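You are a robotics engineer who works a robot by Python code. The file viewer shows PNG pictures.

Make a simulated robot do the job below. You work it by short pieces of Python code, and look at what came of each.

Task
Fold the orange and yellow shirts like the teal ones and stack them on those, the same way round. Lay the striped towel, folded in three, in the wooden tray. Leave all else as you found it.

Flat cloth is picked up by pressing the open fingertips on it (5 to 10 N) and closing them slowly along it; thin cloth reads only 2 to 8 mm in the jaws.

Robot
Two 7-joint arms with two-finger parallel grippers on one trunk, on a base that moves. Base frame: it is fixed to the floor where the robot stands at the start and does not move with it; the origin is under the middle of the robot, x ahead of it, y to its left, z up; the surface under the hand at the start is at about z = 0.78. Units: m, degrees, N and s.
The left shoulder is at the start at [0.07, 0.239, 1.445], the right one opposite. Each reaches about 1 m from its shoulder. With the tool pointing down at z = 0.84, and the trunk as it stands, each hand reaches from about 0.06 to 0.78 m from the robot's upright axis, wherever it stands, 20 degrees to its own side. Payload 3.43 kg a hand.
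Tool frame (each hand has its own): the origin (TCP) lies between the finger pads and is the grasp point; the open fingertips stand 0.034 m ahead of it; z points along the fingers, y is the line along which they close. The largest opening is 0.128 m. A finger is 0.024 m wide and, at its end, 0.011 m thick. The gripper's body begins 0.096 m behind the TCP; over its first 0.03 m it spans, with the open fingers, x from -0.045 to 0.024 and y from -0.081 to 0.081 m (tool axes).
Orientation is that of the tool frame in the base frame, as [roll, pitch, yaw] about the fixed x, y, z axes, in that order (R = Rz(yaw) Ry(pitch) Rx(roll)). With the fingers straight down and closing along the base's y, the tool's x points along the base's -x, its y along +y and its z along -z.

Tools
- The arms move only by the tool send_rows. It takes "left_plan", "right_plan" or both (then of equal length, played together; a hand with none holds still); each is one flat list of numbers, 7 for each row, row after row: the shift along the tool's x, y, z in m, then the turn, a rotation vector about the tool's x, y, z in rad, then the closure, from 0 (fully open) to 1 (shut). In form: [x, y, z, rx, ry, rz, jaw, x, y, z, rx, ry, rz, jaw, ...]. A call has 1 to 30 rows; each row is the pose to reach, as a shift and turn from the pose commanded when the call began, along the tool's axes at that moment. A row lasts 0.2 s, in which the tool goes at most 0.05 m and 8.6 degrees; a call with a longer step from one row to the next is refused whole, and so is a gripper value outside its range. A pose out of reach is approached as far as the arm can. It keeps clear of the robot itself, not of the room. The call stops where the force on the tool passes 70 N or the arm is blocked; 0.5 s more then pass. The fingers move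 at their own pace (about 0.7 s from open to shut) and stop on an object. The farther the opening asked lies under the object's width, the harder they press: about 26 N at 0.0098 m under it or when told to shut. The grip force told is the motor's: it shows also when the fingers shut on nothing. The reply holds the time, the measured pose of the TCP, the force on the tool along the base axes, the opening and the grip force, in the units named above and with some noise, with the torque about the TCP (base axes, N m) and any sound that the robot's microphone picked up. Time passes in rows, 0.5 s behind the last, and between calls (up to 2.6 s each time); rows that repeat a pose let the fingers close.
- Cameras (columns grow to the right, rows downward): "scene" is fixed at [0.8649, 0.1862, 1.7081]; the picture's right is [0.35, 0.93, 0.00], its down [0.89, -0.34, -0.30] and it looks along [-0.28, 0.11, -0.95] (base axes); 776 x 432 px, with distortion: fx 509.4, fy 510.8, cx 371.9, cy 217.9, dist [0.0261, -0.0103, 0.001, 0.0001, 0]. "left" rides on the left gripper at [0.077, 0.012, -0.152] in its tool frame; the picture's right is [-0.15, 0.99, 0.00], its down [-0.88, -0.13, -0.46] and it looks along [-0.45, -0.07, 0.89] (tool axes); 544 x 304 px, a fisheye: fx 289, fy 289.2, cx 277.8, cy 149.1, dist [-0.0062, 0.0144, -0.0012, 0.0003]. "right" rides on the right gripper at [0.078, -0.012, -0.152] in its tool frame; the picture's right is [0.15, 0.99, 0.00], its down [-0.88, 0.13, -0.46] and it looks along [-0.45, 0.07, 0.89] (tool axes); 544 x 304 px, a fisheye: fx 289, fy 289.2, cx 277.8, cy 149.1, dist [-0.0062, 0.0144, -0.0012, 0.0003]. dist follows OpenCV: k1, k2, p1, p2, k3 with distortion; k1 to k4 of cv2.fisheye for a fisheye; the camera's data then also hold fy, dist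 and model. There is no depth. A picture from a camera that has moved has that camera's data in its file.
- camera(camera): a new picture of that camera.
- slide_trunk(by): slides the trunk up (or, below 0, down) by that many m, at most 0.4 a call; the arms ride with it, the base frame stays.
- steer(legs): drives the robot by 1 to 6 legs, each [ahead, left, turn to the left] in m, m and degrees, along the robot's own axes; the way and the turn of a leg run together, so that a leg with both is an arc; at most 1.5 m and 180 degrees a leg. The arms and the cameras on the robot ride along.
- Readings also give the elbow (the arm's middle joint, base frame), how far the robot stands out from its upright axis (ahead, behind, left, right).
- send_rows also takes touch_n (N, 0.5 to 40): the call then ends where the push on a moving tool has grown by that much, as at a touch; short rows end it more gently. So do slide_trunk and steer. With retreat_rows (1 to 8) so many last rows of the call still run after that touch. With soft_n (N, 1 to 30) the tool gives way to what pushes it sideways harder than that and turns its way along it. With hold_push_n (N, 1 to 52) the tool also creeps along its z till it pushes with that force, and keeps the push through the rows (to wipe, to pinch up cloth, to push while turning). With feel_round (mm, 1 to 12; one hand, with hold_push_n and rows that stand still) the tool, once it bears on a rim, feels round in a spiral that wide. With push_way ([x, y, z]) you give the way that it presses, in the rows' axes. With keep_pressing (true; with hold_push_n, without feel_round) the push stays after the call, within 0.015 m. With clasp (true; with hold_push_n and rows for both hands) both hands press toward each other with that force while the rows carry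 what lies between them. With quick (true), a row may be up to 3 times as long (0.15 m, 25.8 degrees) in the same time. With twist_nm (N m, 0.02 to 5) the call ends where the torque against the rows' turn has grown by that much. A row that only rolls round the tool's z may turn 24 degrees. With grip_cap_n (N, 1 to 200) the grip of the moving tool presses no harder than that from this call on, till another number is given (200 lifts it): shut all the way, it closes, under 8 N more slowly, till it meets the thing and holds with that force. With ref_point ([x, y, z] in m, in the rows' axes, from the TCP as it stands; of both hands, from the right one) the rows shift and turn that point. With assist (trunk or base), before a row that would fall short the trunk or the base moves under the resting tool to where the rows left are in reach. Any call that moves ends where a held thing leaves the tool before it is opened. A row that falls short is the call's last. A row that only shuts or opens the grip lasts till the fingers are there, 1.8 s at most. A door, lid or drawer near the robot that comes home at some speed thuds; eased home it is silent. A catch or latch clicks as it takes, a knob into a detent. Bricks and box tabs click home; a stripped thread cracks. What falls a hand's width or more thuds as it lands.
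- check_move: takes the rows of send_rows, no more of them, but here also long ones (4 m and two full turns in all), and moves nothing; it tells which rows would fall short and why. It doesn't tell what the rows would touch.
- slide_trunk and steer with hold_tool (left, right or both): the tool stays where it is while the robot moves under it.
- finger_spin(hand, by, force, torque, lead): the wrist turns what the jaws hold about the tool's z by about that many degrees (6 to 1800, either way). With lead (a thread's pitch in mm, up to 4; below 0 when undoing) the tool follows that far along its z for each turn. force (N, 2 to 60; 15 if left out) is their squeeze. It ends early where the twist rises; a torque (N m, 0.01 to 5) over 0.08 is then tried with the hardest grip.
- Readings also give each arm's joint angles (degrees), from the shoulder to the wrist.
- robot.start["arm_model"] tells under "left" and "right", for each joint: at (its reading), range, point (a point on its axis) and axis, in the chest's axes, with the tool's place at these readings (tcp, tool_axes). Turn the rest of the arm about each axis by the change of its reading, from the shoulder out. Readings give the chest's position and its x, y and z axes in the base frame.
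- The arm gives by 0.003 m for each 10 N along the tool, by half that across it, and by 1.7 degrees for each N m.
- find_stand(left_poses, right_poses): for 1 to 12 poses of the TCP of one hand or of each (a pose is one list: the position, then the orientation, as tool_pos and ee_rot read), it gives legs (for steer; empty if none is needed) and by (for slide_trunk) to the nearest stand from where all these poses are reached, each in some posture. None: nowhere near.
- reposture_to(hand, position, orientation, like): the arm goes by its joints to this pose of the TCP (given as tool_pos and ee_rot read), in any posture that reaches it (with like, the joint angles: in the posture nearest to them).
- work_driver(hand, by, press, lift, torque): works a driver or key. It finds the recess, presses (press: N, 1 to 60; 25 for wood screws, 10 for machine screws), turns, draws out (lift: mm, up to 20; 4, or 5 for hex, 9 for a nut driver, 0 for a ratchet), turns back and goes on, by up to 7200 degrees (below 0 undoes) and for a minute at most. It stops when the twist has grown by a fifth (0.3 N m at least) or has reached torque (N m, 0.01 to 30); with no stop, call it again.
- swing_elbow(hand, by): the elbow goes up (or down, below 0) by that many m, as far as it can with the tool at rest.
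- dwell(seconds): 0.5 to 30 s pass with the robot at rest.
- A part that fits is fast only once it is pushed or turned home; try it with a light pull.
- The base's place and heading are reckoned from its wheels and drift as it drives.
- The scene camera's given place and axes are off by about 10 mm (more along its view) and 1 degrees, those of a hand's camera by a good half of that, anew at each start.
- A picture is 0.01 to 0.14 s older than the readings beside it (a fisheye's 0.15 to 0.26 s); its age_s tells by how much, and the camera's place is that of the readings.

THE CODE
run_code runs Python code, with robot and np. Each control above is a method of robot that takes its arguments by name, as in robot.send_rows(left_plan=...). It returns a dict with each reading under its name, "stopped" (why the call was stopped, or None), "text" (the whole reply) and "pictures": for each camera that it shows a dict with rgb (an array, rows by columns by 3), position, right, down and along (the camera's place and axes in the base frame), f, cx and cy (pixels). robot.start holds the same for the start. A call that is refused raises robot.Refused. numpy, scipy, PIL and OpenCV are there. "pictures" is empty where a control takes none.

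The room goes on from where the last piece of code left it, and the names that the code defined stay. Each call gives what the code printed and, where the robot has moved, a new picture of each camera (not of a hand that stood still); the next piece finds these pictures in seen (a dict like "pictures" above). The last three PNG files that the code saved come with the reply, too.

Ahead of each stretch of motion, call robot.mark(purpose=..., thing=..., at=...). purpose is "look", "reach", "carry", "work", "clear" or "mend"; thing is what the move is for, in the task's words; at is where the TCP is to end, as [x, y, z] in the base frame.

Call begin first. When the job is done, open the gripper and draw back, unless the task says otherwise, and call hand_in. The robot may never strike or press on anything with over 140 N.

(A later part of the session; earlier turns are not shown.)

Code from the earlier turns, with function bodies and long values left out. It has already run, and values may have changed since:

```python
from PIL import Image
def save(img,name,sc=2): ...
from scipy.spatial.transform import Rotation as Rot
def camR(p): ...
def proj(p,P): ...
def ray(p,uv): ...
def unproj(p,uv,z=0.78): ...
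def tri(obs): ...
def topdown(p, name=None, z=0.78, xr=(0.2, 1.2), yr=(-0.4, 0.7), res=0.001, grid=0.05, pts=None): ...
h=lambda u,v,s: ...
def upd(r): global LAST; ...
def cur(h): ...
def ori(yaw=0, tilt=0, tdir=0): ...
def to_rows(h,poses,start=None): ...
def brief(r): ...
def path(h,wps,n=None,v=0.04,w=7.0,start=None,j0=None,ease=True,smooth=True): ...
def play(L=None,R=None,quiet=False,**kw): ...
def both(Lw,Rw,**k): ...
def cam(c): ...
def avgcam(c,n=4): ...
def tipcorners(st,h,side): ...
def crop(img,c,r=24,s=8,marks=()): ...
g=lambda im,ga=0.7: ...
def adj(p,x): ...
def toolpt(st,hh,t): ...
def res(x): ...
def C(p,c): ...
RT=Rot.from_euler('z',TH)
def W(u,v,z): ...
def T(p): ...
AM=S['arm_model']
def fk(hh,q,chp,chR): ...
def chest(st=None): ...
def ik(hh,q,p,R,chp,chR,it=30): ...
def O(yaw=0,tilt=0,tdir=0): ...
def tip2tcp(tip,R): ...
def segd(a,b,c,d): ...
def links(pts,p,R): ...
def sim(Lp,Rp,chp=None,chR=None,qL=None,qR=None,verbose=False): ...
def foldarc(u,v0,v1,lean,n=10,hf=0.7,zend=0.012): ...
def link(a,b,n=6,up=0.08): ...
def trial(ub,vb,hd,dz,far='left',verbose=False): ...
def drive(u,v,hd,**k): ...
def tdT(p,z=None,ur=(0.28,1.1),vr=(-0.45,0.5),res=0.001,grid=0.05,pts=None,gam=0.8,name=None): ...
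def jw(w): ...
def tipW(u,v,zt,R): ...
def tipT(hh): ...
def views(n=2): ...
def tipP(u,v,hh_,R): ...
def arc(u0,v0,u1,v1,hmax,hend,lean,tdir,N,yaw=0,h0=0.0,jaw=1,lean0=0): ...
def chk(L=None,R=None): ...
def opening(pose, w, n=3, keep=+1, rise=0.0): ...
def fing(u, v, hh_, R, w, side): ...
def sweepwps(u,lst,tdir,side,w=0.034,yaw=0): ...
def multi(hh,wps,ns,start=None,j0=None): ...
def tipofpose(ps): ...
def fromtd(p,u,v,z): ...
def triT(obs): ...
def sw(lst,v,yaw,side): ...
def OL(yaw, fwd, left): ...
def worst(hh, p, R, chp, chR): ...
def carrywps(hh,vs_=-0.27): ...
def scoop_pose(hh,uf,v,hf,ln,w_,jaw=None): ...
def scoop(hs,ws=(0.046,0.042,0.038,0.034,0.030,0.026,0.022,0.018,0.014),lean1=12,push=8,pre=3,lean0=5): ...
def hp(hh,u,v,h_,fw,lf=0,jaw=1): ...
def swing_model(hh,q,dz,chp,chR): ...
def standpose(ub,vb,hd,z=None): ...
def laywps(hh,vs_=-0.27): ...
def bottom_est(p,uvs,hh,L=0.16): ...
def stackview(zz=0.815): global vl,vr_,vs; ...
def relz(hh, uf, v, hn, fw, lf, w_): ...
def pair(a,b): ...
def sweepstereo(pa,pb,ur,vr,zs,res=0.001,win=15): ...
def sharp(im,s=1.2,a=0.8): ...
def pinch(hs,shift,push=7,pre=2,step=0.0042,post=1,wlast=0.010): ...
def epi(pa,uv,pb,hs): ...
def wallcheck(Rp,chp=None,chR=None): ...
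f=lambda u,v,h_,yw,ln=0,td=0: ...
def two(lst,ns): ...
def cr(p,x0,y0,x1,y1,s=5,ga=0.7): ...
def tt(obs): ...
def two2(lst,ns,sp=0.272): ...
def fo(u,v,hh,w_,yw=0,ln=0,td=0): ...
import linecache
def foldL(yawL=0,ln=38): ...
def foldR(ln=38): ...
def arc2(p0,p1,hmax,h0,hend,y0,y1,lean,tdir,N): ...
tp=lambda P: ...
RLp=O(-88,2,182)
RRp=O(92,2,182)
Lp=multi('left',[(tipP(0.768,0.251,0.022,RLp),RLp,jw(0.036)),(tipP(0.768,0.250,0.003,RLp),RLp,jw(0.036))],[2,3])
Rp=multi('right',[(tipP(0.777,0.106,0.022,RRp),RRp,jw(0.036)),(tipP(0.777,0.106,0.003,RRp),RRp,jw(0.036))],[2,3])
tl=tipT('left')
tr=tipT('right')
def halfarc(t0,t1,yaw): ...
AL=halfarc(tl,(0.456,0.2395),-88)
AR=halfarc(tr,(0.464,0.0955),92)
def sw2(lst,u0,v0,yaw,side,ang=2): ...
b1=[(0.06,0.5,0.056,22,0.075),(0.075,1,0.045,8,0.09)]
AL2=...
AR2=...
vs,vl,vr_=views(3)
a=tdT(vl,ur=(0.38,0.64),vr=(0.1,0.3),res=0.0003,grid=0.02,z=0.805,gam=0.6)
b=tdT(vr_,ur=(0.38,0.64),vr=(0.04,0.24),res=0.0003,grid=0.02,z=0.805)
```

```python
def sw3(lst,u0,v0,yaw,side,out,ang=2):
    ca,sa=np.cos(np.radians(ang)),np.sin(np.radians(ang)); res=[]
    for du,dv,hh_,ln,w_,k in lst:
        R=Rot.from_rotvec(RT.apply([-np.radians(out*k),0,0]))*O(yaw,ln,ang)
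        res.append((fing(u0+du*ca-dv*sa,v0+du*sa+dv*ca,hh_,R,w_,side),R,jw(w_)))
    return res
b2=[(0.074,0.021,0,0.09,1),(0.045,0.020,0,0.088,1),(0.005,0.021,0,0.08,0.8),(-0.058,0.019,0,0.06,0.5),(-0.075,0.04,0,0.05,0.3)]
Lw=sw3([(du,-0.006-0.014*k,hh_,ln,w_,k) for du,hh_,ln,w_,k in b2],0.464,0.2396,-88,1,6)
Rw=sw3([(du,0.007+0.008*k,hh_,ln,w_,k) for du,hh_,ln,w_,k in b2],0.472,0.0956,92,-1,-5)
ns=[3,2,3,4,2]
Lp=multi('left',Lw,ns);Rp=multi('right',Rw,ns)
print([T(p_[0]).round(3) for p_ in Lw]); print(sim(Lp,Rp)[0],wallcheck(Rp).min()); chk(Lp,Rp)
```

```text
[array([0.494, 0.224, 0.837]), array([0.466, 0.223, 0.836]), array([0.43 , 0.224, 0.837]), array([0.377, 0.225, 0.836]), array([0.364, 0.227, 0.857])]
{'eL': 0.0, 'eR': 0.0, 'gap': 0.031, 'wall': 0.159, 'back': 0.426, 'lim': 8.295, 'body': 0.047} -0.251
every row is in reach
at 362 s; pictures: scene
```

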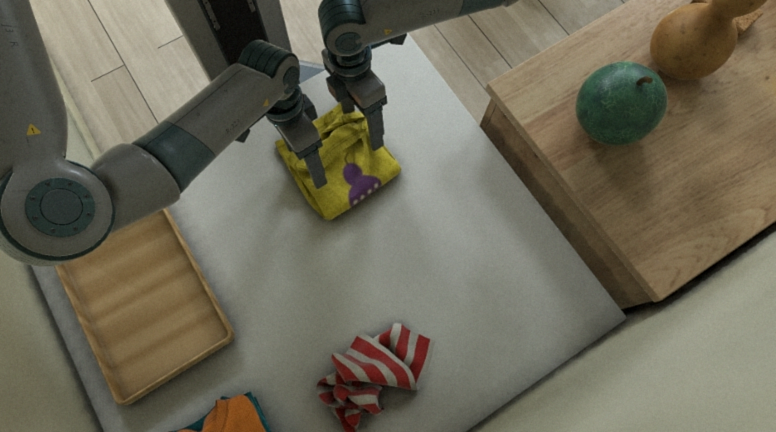

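```python
robot.mark(purpose='work',thing='yellow shirt collar',at=list(map(float,Lp[-1][0])))
r=play(Lp,Rp)
vs,vl,vr_=views(3)
tdT(vs,ur=(0.33,0.68),vr=(0,0.35),res=0.0004,name='t.png',z=0.80)
a=tdT(vl,ur=(0.34,0.60),vr=(0.1,0.3),res=0.0003,grid=0.02,z=0.795,gam=0.6)
b=tdT(vr_,ur=(0.34,0.60),vr=(0.04,0.24),res=0.0003,grid=0.02,z=0.795)
Image.fromarray(np.hstack([a,b])).save('a.png')
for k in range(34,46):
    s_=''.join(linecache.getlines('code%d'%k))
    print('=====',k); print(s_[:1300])
```

```text
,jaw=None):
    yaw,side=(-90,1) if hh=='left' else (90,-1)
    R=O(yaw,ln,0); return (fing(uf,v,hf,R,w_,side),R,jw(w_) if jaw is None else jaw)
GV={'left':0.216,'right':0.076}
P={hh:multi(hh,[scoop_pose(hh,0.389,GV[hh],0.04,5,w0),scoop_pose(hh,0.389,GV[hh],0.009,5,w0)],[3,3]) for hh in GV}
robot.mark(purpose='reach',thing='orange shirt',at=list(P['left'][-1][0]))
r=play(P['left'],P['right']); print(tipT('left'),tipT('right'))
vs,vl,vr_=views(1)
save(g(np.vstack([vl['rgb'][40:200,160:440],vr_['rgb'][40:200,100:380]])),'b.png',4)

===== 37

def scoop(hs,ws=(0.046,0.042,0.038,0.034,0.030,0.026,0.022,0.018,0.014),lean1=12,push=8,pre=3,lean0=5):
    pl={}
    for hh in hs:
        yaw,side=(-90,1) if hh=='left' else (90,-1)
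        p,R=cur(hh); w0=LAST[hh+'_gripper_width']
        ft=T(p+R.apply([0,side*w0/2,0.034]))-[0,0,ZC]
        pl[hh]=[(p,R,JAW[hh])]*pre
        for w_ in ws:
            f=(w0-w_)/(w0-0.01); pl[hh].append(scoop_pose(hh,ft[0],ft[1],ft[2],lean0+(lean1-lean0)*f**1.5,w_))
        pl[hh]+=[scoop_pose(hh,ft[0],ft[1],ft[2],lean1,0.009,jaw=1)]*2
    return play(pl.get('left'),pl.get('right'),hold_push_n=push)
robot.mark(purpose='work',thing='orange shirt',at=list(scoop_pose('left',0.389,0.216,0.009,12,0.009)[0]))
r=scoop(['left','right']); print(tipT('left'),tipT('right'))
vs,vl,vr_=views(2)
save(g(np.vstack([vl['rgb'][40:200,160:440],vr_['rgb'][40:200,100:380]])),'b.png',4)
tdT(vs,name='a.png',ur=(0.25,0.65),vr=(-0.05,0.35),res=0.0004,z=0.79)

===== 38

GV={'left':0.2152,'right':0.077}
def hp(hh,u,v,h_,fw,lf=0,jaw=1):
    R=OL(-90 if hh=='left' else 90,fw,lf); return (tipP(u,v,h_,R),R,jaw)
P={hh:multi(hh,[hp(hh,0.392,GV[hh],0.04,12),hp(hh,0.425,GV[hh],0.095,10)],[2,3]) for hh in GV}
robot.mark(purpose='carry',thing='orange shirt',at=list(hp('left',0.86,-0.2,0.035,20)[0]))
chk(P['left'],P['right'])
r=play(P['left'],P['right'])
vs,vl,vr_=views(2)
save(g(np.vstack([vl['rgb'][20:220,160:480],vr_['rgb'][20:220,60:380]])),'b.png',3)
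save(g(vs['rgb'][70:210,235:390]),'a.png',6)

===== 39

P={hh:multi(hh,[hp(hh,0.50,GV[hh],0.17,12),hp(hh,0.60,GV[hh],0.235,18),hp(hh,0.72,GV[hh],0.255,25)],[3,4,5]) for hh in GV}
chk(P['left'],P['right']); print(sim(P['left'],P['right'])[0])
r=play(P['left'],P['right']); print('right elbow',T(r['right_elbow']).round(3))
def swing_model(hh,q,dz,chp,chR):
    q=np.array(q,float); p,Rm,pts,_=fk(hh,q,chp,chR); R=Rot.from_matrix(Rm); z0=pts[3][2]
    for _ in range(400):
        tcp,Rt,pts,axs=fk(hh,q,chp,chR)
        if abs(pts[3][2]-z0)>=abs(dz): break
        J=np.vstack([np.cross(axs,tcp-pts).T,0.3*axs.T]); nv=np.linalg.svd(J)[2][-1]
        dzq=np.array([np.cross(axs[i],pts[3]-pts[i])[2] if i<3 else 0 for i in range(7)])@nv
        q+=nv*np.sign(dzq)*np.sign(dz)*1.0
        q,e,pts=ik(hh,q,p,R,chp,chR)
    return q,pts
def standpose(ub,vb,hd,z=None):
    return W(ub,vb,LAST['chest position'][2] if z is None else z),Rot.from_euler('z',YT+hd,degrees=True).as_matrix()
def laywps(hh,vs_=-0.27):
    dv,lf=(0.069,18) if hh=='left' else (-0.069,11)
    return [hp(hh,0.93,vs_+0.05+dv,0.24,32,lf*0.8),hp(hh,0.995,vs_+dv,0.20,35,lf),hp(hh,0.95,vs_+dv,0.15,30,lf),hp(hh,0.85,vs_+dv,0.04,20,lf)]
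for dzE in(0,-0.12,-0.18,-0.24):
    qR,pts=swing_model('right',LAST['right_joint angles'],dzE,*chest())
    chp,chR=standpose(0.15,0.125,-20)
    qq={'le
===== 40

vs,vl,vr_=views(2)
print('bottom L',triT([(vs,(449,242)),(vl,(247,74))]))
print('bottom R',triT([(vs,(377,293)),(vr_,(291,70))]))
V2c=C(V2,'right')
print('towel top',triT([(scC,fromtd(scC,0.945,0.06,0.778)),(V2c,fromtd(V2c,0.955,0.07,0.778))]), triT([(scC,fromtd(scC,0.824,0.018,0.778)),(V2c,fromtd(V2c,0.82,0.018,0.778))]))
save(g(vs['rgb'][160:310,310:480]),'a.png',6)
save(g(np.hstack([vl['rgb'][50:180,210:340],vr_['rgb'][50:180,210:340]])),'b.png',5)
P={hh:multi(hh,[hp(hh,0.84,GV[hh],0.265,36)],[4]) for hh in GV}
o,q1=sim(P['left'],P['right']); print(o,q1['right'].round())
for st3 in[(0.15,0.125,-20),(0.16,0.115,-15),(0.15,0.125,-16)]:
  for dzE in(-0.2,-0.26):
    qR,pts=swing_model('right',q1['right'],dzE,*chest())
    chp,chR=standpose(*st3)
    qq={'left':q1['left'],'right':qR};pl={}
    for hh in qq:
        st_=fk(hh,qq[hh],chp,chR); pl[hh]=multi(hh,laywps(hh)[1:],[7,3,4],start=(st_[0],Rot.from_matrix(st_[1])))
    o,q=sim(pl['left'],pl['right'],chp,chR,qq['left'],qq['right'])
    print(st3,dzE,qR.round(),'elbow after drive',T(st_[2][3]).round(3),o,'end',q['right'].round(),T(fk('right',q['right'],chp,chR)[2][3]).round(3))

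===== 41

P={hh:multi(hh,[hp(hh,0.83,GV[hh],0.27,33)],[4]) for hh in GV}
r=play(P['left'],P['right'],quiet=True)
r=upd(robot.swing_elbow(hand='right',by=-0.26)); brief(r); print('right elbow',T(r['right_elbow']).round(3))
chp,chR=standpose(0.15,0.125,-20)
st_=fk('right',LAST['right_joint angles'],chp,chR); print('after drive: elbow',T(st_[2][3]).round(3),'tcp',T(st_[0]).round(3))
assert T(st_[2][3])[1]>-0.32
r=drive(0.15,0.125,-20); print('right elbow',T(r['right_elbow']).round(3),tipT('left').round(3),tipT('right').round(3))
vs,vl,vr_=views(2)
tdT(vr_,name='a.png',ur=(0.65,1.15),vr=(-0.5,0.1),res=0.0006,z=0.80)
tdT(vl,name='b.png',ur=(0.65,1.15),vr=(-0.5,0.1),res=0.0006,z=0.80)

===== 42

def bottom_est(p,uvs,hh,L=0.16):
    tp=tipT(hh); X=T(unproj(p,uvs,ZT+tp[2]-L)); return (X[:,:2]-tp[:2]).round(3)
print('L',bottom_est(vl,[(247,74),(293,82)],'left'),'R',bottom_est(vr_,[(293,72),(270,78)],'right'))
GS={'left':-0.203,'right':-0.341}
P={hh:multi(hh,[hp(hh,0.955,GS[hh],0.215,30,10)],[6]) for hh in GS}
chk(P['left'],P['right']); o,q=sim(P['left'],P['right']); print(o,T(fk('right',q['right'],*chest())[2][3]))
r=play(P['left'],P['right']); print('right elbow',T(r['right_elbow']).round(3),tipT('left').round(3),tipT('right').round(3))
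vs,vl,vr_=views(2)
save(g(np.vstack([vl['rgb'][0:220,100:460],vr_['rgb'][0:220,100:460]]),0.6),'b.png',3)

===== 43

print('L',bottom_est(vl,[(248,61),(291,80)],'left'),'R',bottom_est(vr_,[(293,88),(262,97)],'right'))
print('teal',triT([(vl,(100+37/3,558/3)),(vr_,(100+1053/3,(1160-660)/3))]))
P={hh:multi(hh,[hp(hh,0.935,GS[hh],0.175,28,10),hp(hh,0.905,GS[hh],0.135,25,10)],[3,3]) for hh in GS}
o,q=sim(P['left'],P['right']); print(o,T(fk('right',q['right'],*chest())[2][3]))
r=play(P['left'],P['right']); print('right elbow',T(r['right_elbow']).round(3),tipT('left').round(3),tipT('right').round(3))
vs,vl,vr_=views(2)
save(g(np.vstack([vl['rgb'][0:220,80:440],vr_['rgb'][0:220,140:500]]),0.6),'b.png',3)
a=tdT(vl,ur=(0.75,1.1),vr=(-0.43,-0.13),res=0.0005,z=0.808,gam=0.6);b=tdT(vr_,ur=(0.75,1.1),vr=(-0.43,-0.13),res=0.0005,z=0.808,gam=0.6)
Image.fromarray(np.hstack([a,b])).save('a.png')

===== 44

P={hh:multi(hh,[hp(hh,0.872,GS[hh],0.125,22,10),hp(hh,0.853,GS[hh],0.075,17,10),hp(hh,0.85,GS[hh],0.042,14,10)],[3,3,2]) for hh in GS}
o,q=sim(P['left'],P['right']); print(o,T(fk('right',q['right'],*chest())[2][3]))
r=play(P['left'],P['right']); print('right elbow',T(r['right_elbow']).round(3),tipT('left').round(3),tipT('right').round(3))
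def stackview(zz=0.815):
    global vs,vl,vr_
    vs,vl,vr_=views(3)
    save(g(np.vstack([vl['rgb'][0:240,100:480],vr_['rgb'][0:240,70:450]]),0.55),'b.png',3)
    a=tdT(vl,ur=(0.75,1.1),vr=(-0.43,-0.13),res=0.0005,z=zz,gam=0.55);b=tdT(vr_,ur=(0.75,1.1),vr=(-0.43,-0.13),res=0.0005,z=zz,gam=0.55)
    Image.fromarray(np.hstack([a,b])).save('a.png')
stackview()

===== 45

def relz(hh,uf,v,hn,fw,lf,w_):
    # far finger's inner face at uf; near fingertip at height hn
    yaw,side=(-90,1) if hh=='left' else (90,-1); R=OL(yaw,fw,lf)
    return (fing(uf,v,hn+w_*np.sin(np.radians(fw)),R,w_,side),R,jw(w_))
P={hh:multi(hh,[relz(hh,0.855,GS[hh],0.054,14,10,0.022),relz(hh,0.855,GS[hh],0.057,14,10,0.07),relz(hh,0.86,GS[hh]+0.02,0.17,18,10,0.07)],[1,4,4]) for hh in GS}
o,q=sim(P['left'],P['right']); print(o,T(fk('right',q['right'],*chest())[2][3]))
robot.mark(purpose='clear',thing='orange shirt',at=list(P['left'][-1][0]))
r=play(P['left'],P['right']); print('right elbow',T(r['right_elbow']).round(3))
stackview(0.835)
at 366 s; pictures: scene, right, left, t.png, a.png
```

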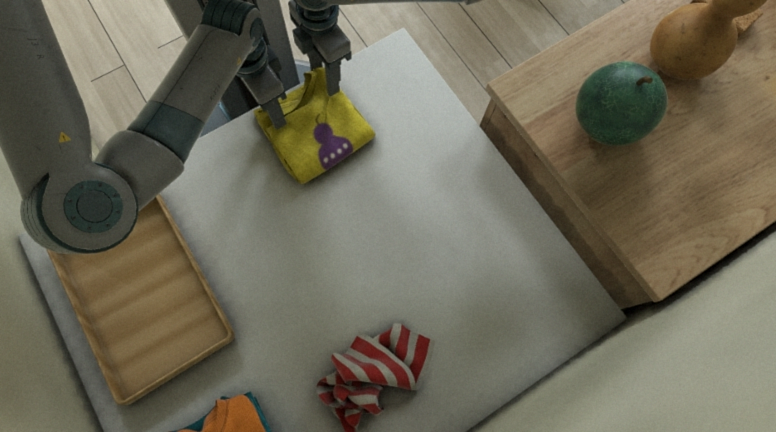

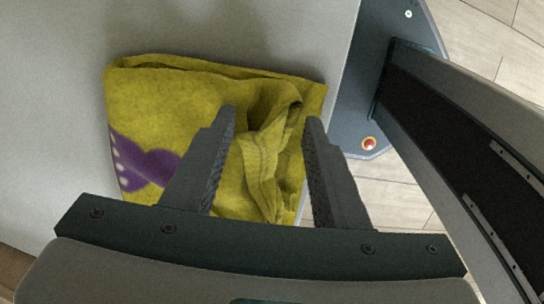

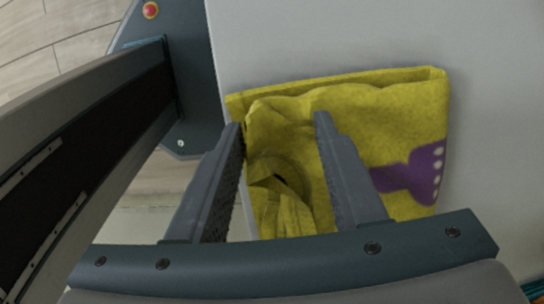

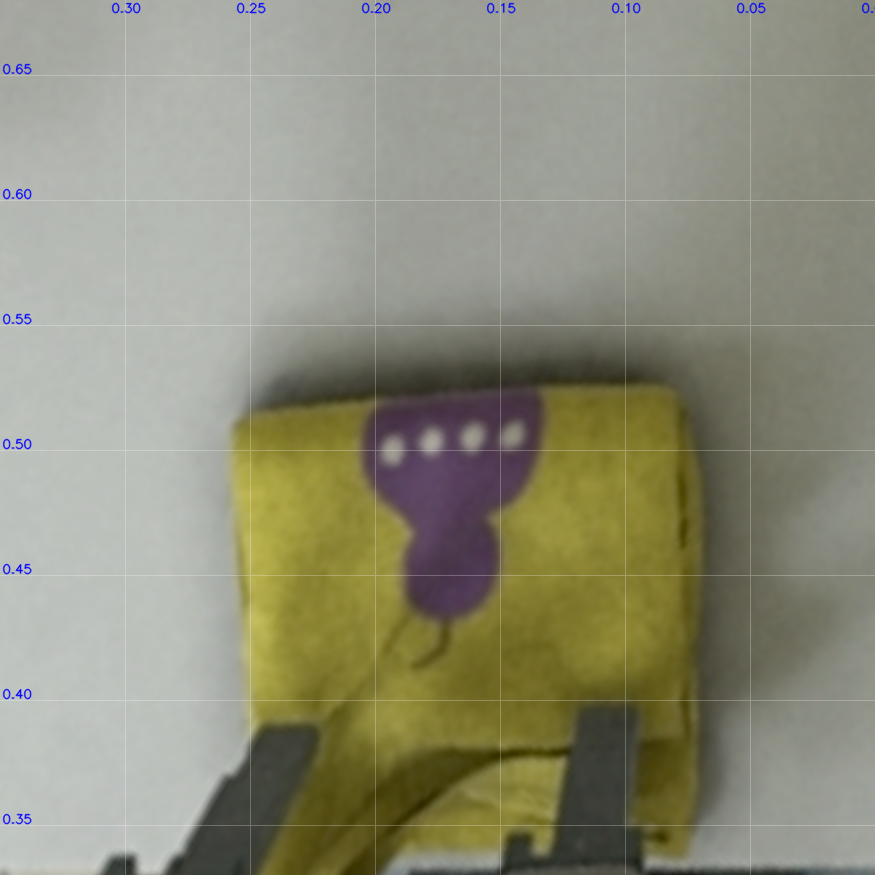

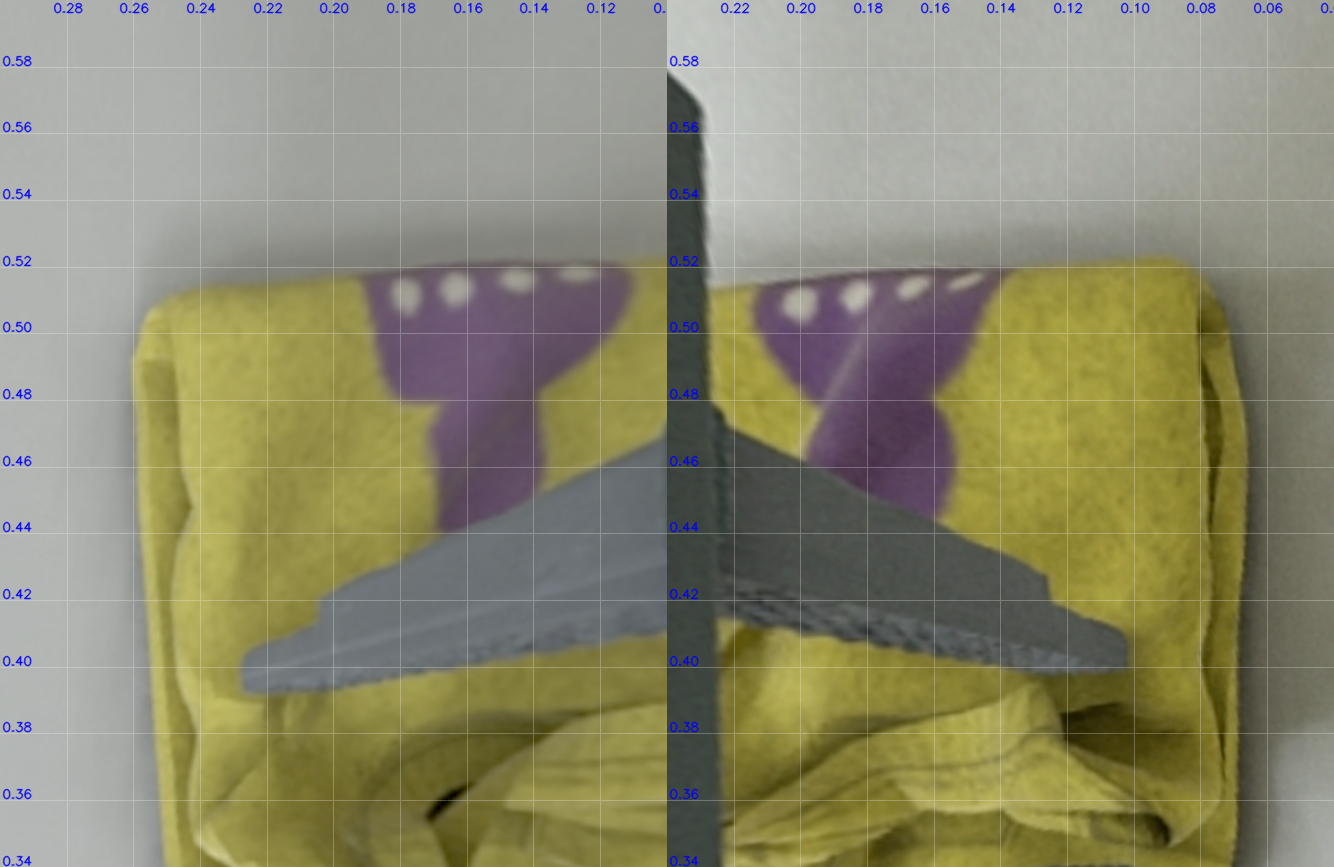

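```python
vs,vl,vr_=views(6)
a=tdT(vl,ur=(0.28,0.46),vr=(0.06,0.28),res=0.0003,grid=0.02,z=0.80,gam=0.55)
b=tdT(vr_,ur=(0.28,0.46),vr=(0.05,0.27),res=0.0003,grid=0.02,z=0.80,gam=0.7)
Image.fromarray(sharp(np.hstack([a,b]),3,0.7)).save('a.png')
save(sharp(cr(vs,245,50,385,190,7,0.65),3,0.8),'c.png',1)
save(sharp(np.hstack([cr(vl,210,70,350,245,5,0.55),cr(vr_,200,60,340,235,5,0.7)]),2,0.7),'b.png',1)
print(tipT('left'),tipT('right'))
```

```text
[0.36423003 0.22613241 0.04592092] [0.37133508 0.10146067 0.04601517]
at 366 s; pictures: a.png, c.png, b.png
```

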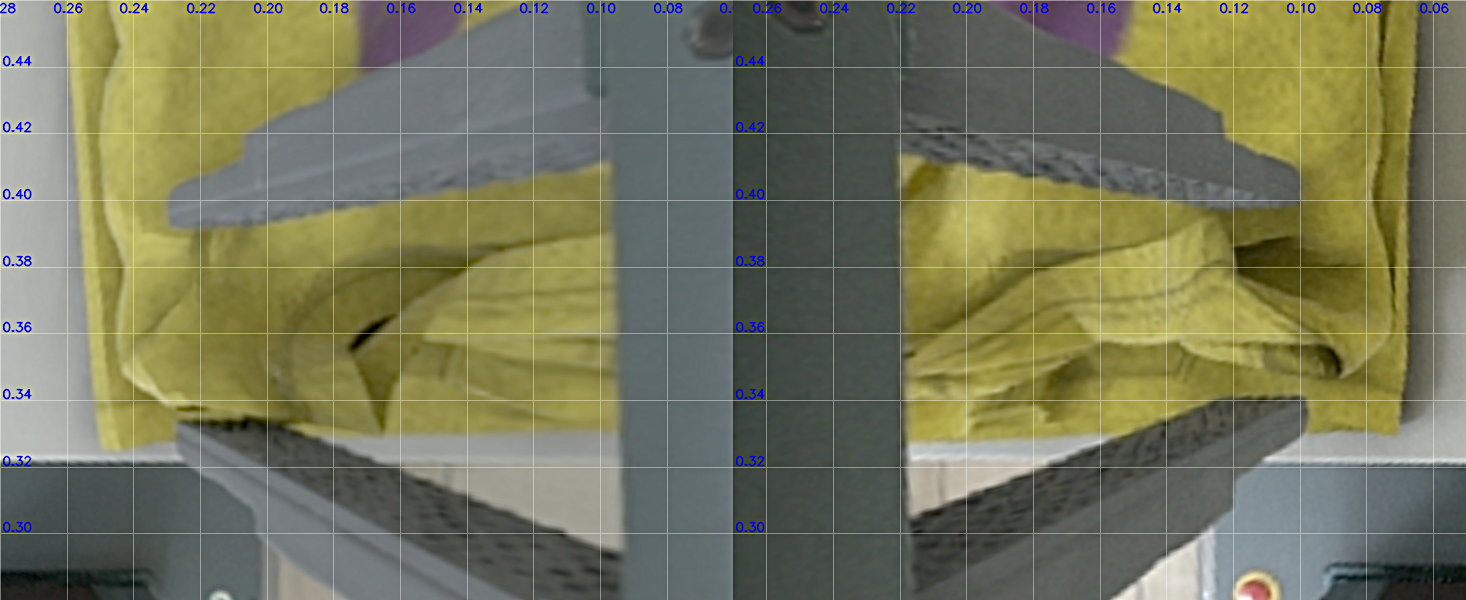

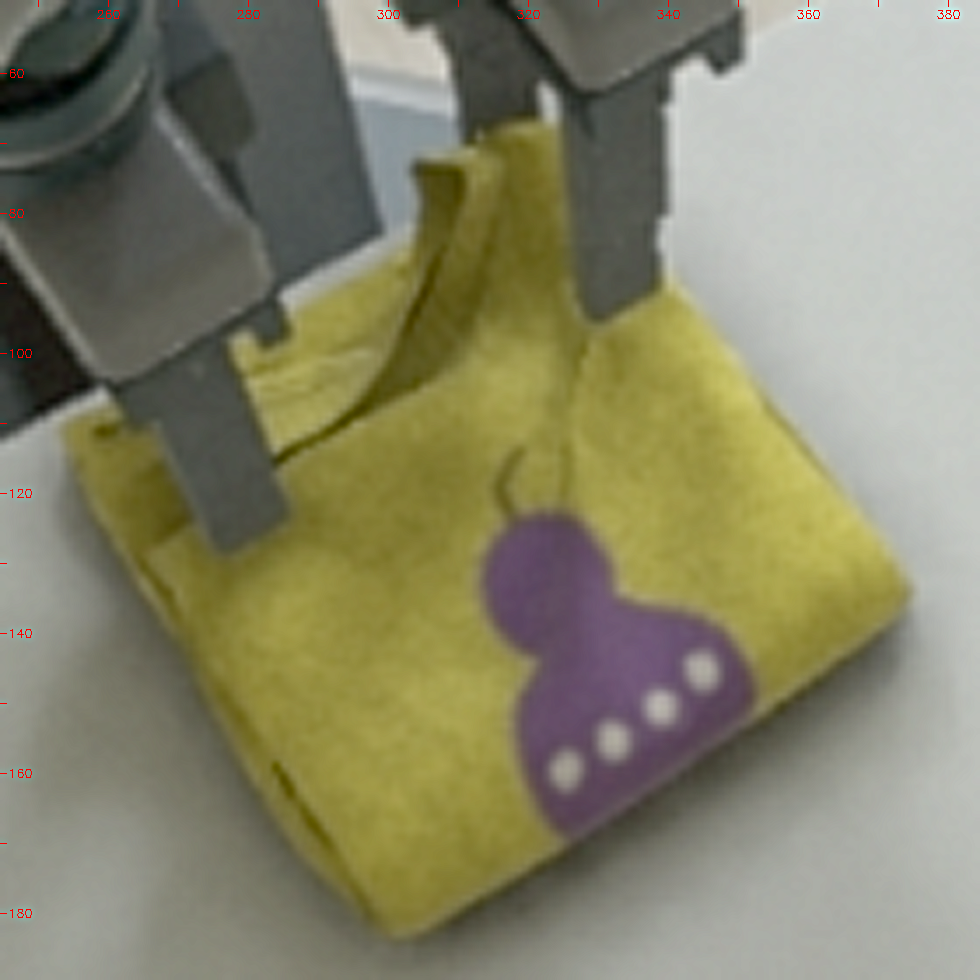

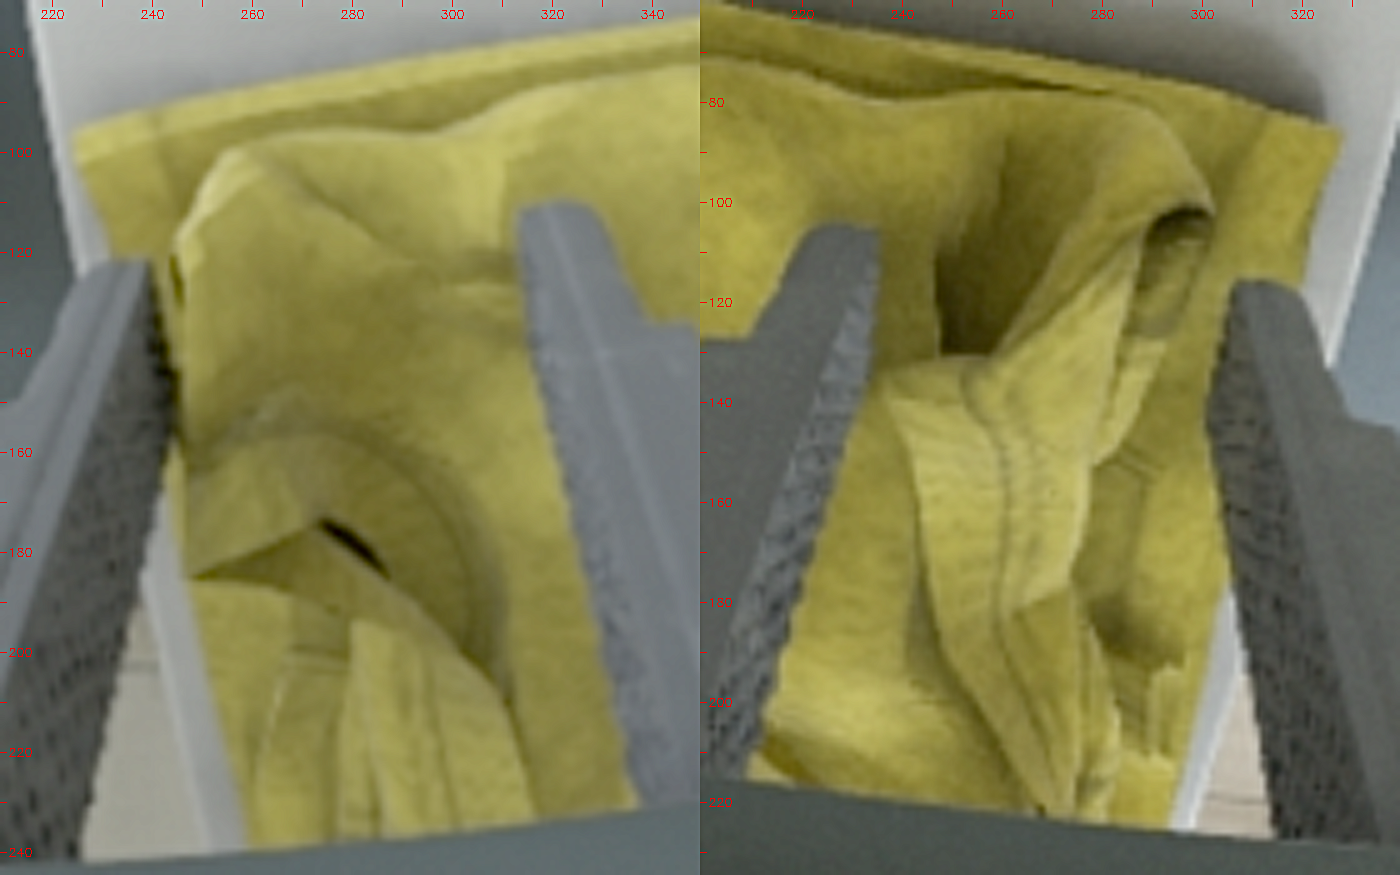

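```python
def fp(u,v,hh_,w_,yaw,side,out,ln=0,ang=2):
    R=Rot.from_rotvec(RT.apply([-np.radians(out),0,0]))*O(yaw,ln,ang); return (fing(u,v,hh_,R,w_,side),R,jw(w_))
Lp=multi('left',[fp(0.40,0.228,0.036,0.085,-88,1,3),fp(0.412,0.228,0.011,0.11,-88,1,3)],[3,4])
Rp=multi('right',[fp(0.404,0.110,0.044,0.07,92,-1,-5),fp(0.404,0.112,0.029,0.085,92,-1,-6)],[3,4])
robot.mark(purpose='mend',thing='yellow shirt collar',at=list(map(float,Rp[-1][0])))
print(sim(Lp,Rp)[0])
r=play(Lp,Rp)
Rp=multi('right',[fp(0.378,0.113,0.030,0.07,92,-1,-6),fp(0.35,0.113,0.028,0.05,92,-1,-6),fp(0.328,0.113,0.02,0.04,92,-1,-6),fp(0.312,0.112,0.02,0.035,92,-1,-6),fp(0.305,0.11,0.045,0.035,92,-1,-5)],[2,2,2,2,2])
print(sim(None,Rp)[0]); chk(None,Rp)
vs,vl,vr_=views(2)
save(sharp(np.hstack([cr(vl,170,60,380,245,4,0.55),cr(vr_,180,60,390,245,4,0.7)]),2,0.7),'b.png',1)
```

```text
{'eL': 0.0, 'eR': 0.0, 'gap': 0.035, 'wall': 0.174, 'back': 0.447, 'lim': 7.627, 'body': 0.042}
t=368.0 stop=None
 L p=[0.306, 0.2934, 0.8278] rot=[-179.8, 2.8, 103.2] F=[0.0, 0.0, 1.1] w=0.1096 g=0.1 q=[52.6, 24.0, -115.7, 133.2, 36.0, -85.7, 30.5] el=[0.381, 0.63, 1.102]
 R p=[0.3339, 0.1758, 0.8453] rot=[-179.6, 5.7, -76.5] F=[-0.9, 0.0, 0.9] w=0.0851 g=0.0 q=[62.0, 18.3, -123.7, 134.5, 37.3, -78.5, 36.3] el=[0.571, -0.081, 1.148]
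{'eL': 0.0, 'eR': 0.0, 'gap': 0.036, 'wall': 0.18, 'back': 0.459, 'lim': 3.072, 'body': -0.027}
every row is in reach
at 368 s; pictures: scene, right, left, b.png
```

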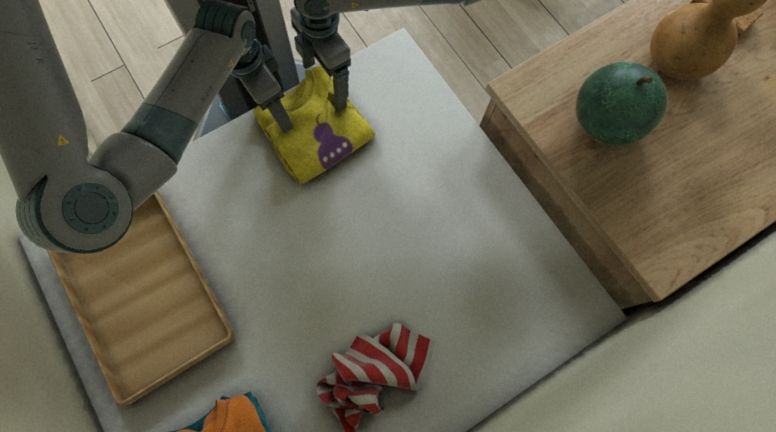

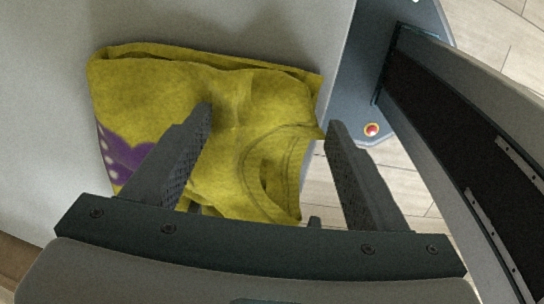

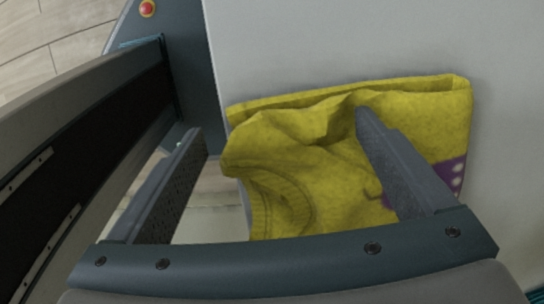

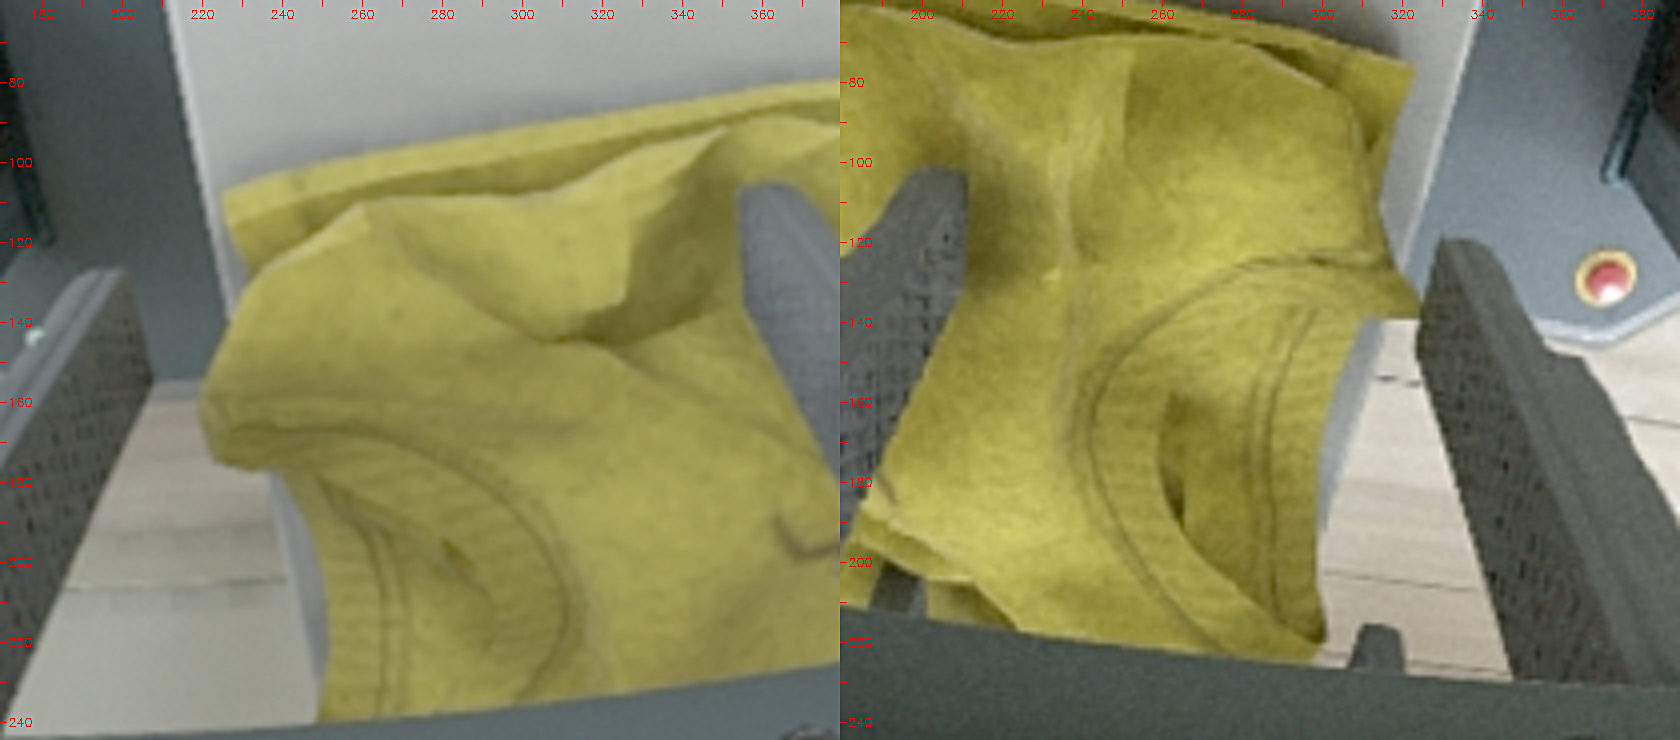

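```python
vs,vl,vr_=views(4)
a=tdT(vl,ur=(0.28,0.54),vr=(0.14,0.30),res=0.0003,grid=0.02,z=0.786,gam=0.55)
b=tdT(vr_,ur=(0.28,0.54),vr=(0.03,0.19),res=0.0003,grid=0.02,z=0.786,gam=0.7)
Image.fromarray(sharp(np.hstack([a,b]),3,0.7)).save('a.png')
tdT(vs,ur=(0.28,0.58),vr=(0.02,0.32),res=0.0004,name='t.png',z=0.795,grid=0.02)
print(AM['right']['range'])
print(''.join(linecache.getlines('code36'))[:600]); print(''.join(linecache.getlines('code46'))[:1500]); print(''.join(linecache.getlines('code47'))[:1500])
```

```text
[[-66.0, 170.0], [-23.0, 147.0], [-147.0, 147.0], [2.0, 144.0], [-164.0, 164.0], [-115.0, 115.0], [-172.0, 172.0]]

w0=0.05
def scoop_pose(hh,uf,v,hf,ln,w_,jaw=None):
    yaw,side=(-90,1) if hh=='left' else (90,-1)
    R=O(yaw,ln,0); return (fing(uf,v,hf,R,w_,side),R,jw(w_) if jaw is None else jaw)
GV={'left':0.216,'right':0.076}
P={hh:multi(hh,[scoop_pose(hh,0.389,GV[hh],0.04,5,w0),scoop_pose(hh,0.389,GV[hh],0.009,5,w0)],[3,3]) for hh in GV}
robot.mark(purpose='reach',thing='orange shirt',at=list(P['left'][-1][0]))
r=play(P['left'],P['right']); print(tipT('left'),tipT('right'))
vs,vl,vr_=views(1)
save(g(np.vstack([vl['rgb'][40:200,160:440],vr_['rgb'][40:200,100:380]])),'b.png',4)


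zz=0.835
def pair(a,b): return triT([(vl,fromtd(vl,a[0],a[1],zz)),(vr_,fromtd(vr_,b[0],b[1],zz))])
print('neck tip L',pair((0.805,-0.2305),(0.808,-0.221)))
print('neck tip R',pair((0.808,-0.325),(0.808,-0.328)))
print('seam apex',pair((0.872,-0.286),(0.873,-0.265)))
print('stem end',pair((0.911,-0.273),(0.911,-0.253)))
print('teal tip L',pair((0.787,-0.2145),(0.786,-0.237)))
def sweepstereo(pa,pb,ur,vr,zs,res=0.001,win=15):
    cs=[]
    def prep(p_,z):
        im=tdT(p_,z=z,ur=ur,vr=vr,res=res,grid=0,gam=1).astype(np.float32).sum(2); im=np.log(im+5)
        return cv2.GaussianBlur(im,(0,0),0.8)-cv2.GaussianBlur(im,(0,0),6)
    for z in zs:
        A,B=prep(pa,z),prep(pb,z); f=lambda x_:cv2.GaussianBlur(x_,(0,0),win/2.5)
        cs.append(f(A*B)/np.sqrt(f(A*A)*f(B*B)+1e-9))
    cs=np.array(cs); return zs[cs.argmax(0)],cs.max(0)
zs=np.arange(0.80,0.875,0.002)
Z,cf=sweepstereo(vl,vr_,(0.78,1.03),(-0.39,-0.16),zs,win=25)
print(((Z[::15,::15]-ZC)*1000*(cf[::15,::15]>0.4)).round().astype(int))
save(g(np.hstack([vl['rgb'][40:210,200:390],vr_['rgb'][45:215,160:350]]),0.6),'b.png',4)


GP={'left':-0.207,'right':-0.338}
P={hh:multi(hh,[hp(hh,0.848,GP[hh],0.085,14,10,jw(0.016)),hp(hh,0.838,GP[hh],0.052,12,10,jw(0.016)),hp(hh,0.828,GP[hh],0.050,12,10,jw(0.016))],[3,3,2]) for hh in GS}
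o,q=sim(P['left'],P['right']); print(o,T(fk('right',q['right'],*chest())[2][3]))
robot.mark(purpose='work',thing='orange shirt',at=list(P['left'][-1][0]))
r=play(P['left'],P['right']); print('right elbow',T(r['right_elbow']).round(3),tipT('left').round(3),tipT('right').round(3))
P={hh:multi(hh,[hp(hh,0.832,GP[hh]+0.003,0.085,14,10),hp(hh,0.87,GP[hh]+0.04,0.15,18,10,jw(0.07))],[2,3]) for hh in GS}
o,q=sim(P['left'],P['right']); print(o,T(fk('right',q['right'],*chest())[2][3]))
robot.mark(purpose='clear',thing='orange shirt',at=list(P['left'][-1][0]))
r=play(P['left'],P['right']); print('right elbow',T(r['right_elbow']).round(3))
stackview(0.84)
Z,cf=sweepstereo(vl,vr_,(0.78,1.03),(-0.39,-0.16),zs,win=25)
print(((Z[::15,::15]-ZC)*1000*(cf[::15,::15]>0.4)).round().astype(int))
at 368 s; pictures: a.png, t.png
```

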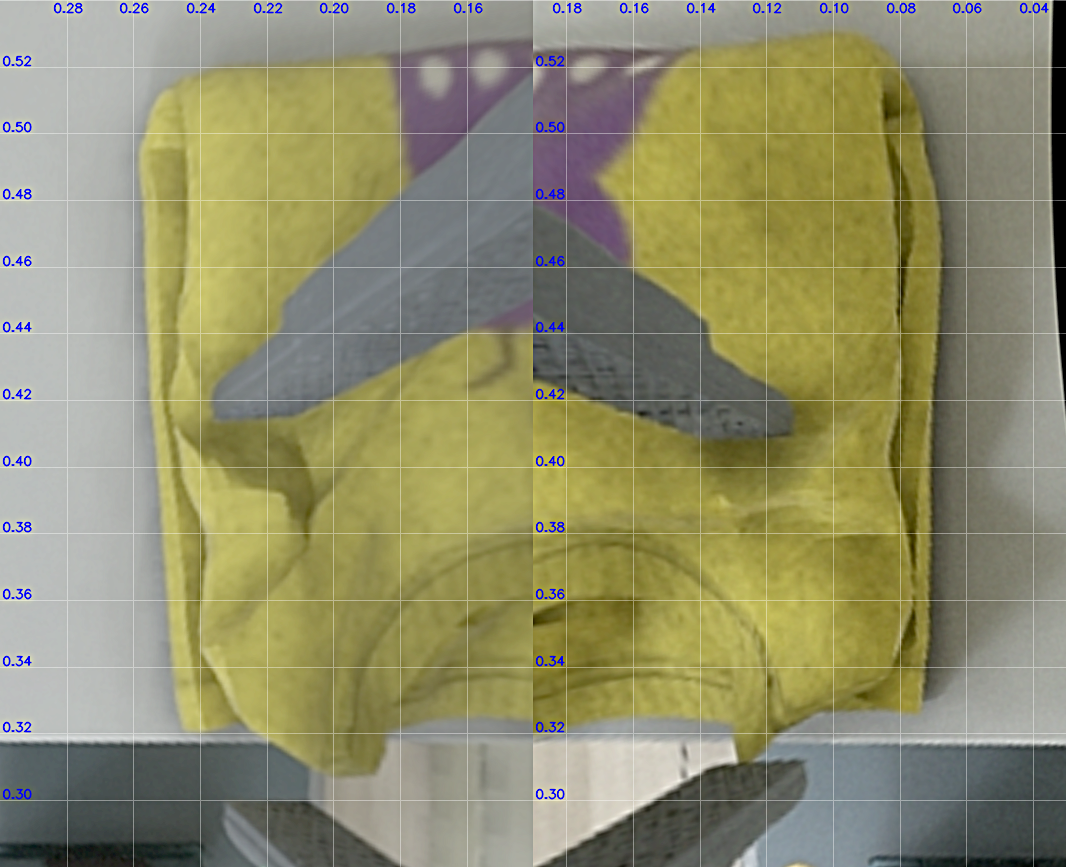

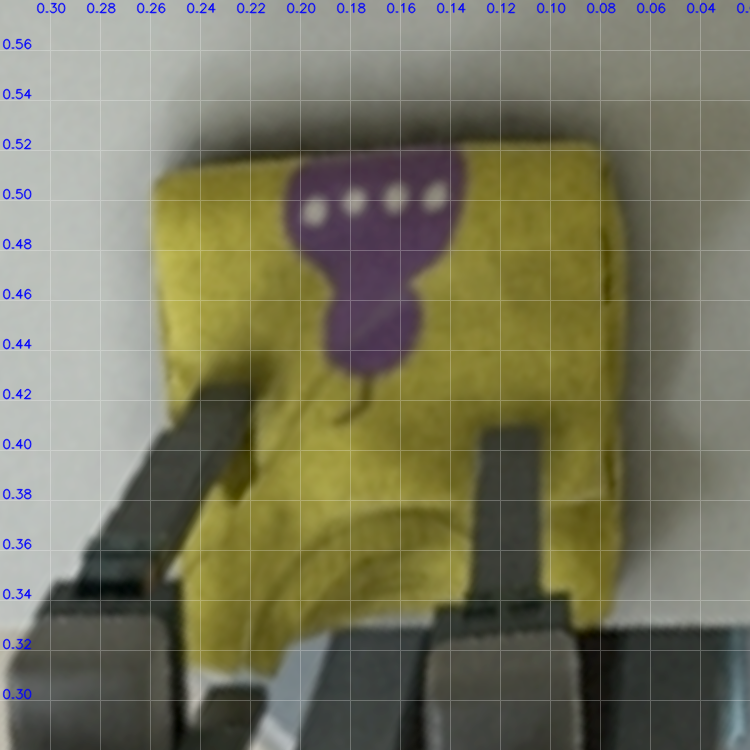

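```python
Lp=multi('left',[fp(0.412,0.228,0.011,0.11,-88,1,3),fp(0.464,0.228,0.011,0.11,-88,1,2),fp(0.462,0.229,0.045,0.10,-88,1,1),fp(0.43,0.231,0.05,0.06,-88,1,0,4)],[3,5,2,3])
Rp=multi('right',[fp(0.415,0.10,0.013,0.11,92,-1,-3),fp(0.465,0.10,0.013,0.11,92,-1,-2),fp(0.463,0.098,0.045,0.10,92,-1,-1),fp(0.434,0.094,0.05,0.06,92,-1,0,4)],[3,5,2,3])
Rp[0]=fp(0.409,0.105,0.03,0.095,92,-1,-5); Rp[1]=fp(0.414,0.101,0.022,0.105,92,-1,-4)
print(sim(Lp,Rp)[0])
robot.mark(purpose='mend',thing='yellow shirt',at=list(map(float,Lp[7][0])))
r=play(Lp,Rp)
vs,vl,vr_=views(4)
a=tdT(vl,ur=(0.32,0.60),vr=(0.14,0.30),res=0.0003,grid=0.02,z=0.786,gam=0.55)
b=tdT(vr_,ur=(0.32,0.60),vr=(0.03,0.19),res=0.0003,grid=0.02,z=0.786,gam=0.7)
Image.fromarray(sharp(np.hstack([a,b]),3,0.7)).save('a.png')
tdT(vs,ur=(0.30,0.62),vr=(0.02,0.32),res=0.0004,name='t.png',z=0.795,grid=0.02)
```

```text
{'eL': 0.0, 'eR': 0.0, 'gap': 0.036, 'wall': 0.172, 'back': 0.435, 'lim': 9.317, 'body': 0.042}
t=371.1 stop=None
 L p=[0.3452, 0.3029, 0.8651] rot=[175.8, 0.2, 103.2] F=[0.6, 0.6, 0.0] w=0.0604 g=0.1 q=[58.2, 22.4, -113.6, 135.3, 40.4, -90.9, 31.9] el=[0.41, 0.625, 1.132]
 R p=[0.3752, 0.1699, 0.8642] rot=[-175.9, 0.2, -76.7] F=[0.6, -0.2, 0.8] w=0.0601 g=0.1 q=[67.0, 17.2, -122.8, 134.2, 42.5, -82.8, 36.1] el=[0.587, -0.069, 1.179]
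at 371 s; pictures: scene, right, left, a.png, t.png
```

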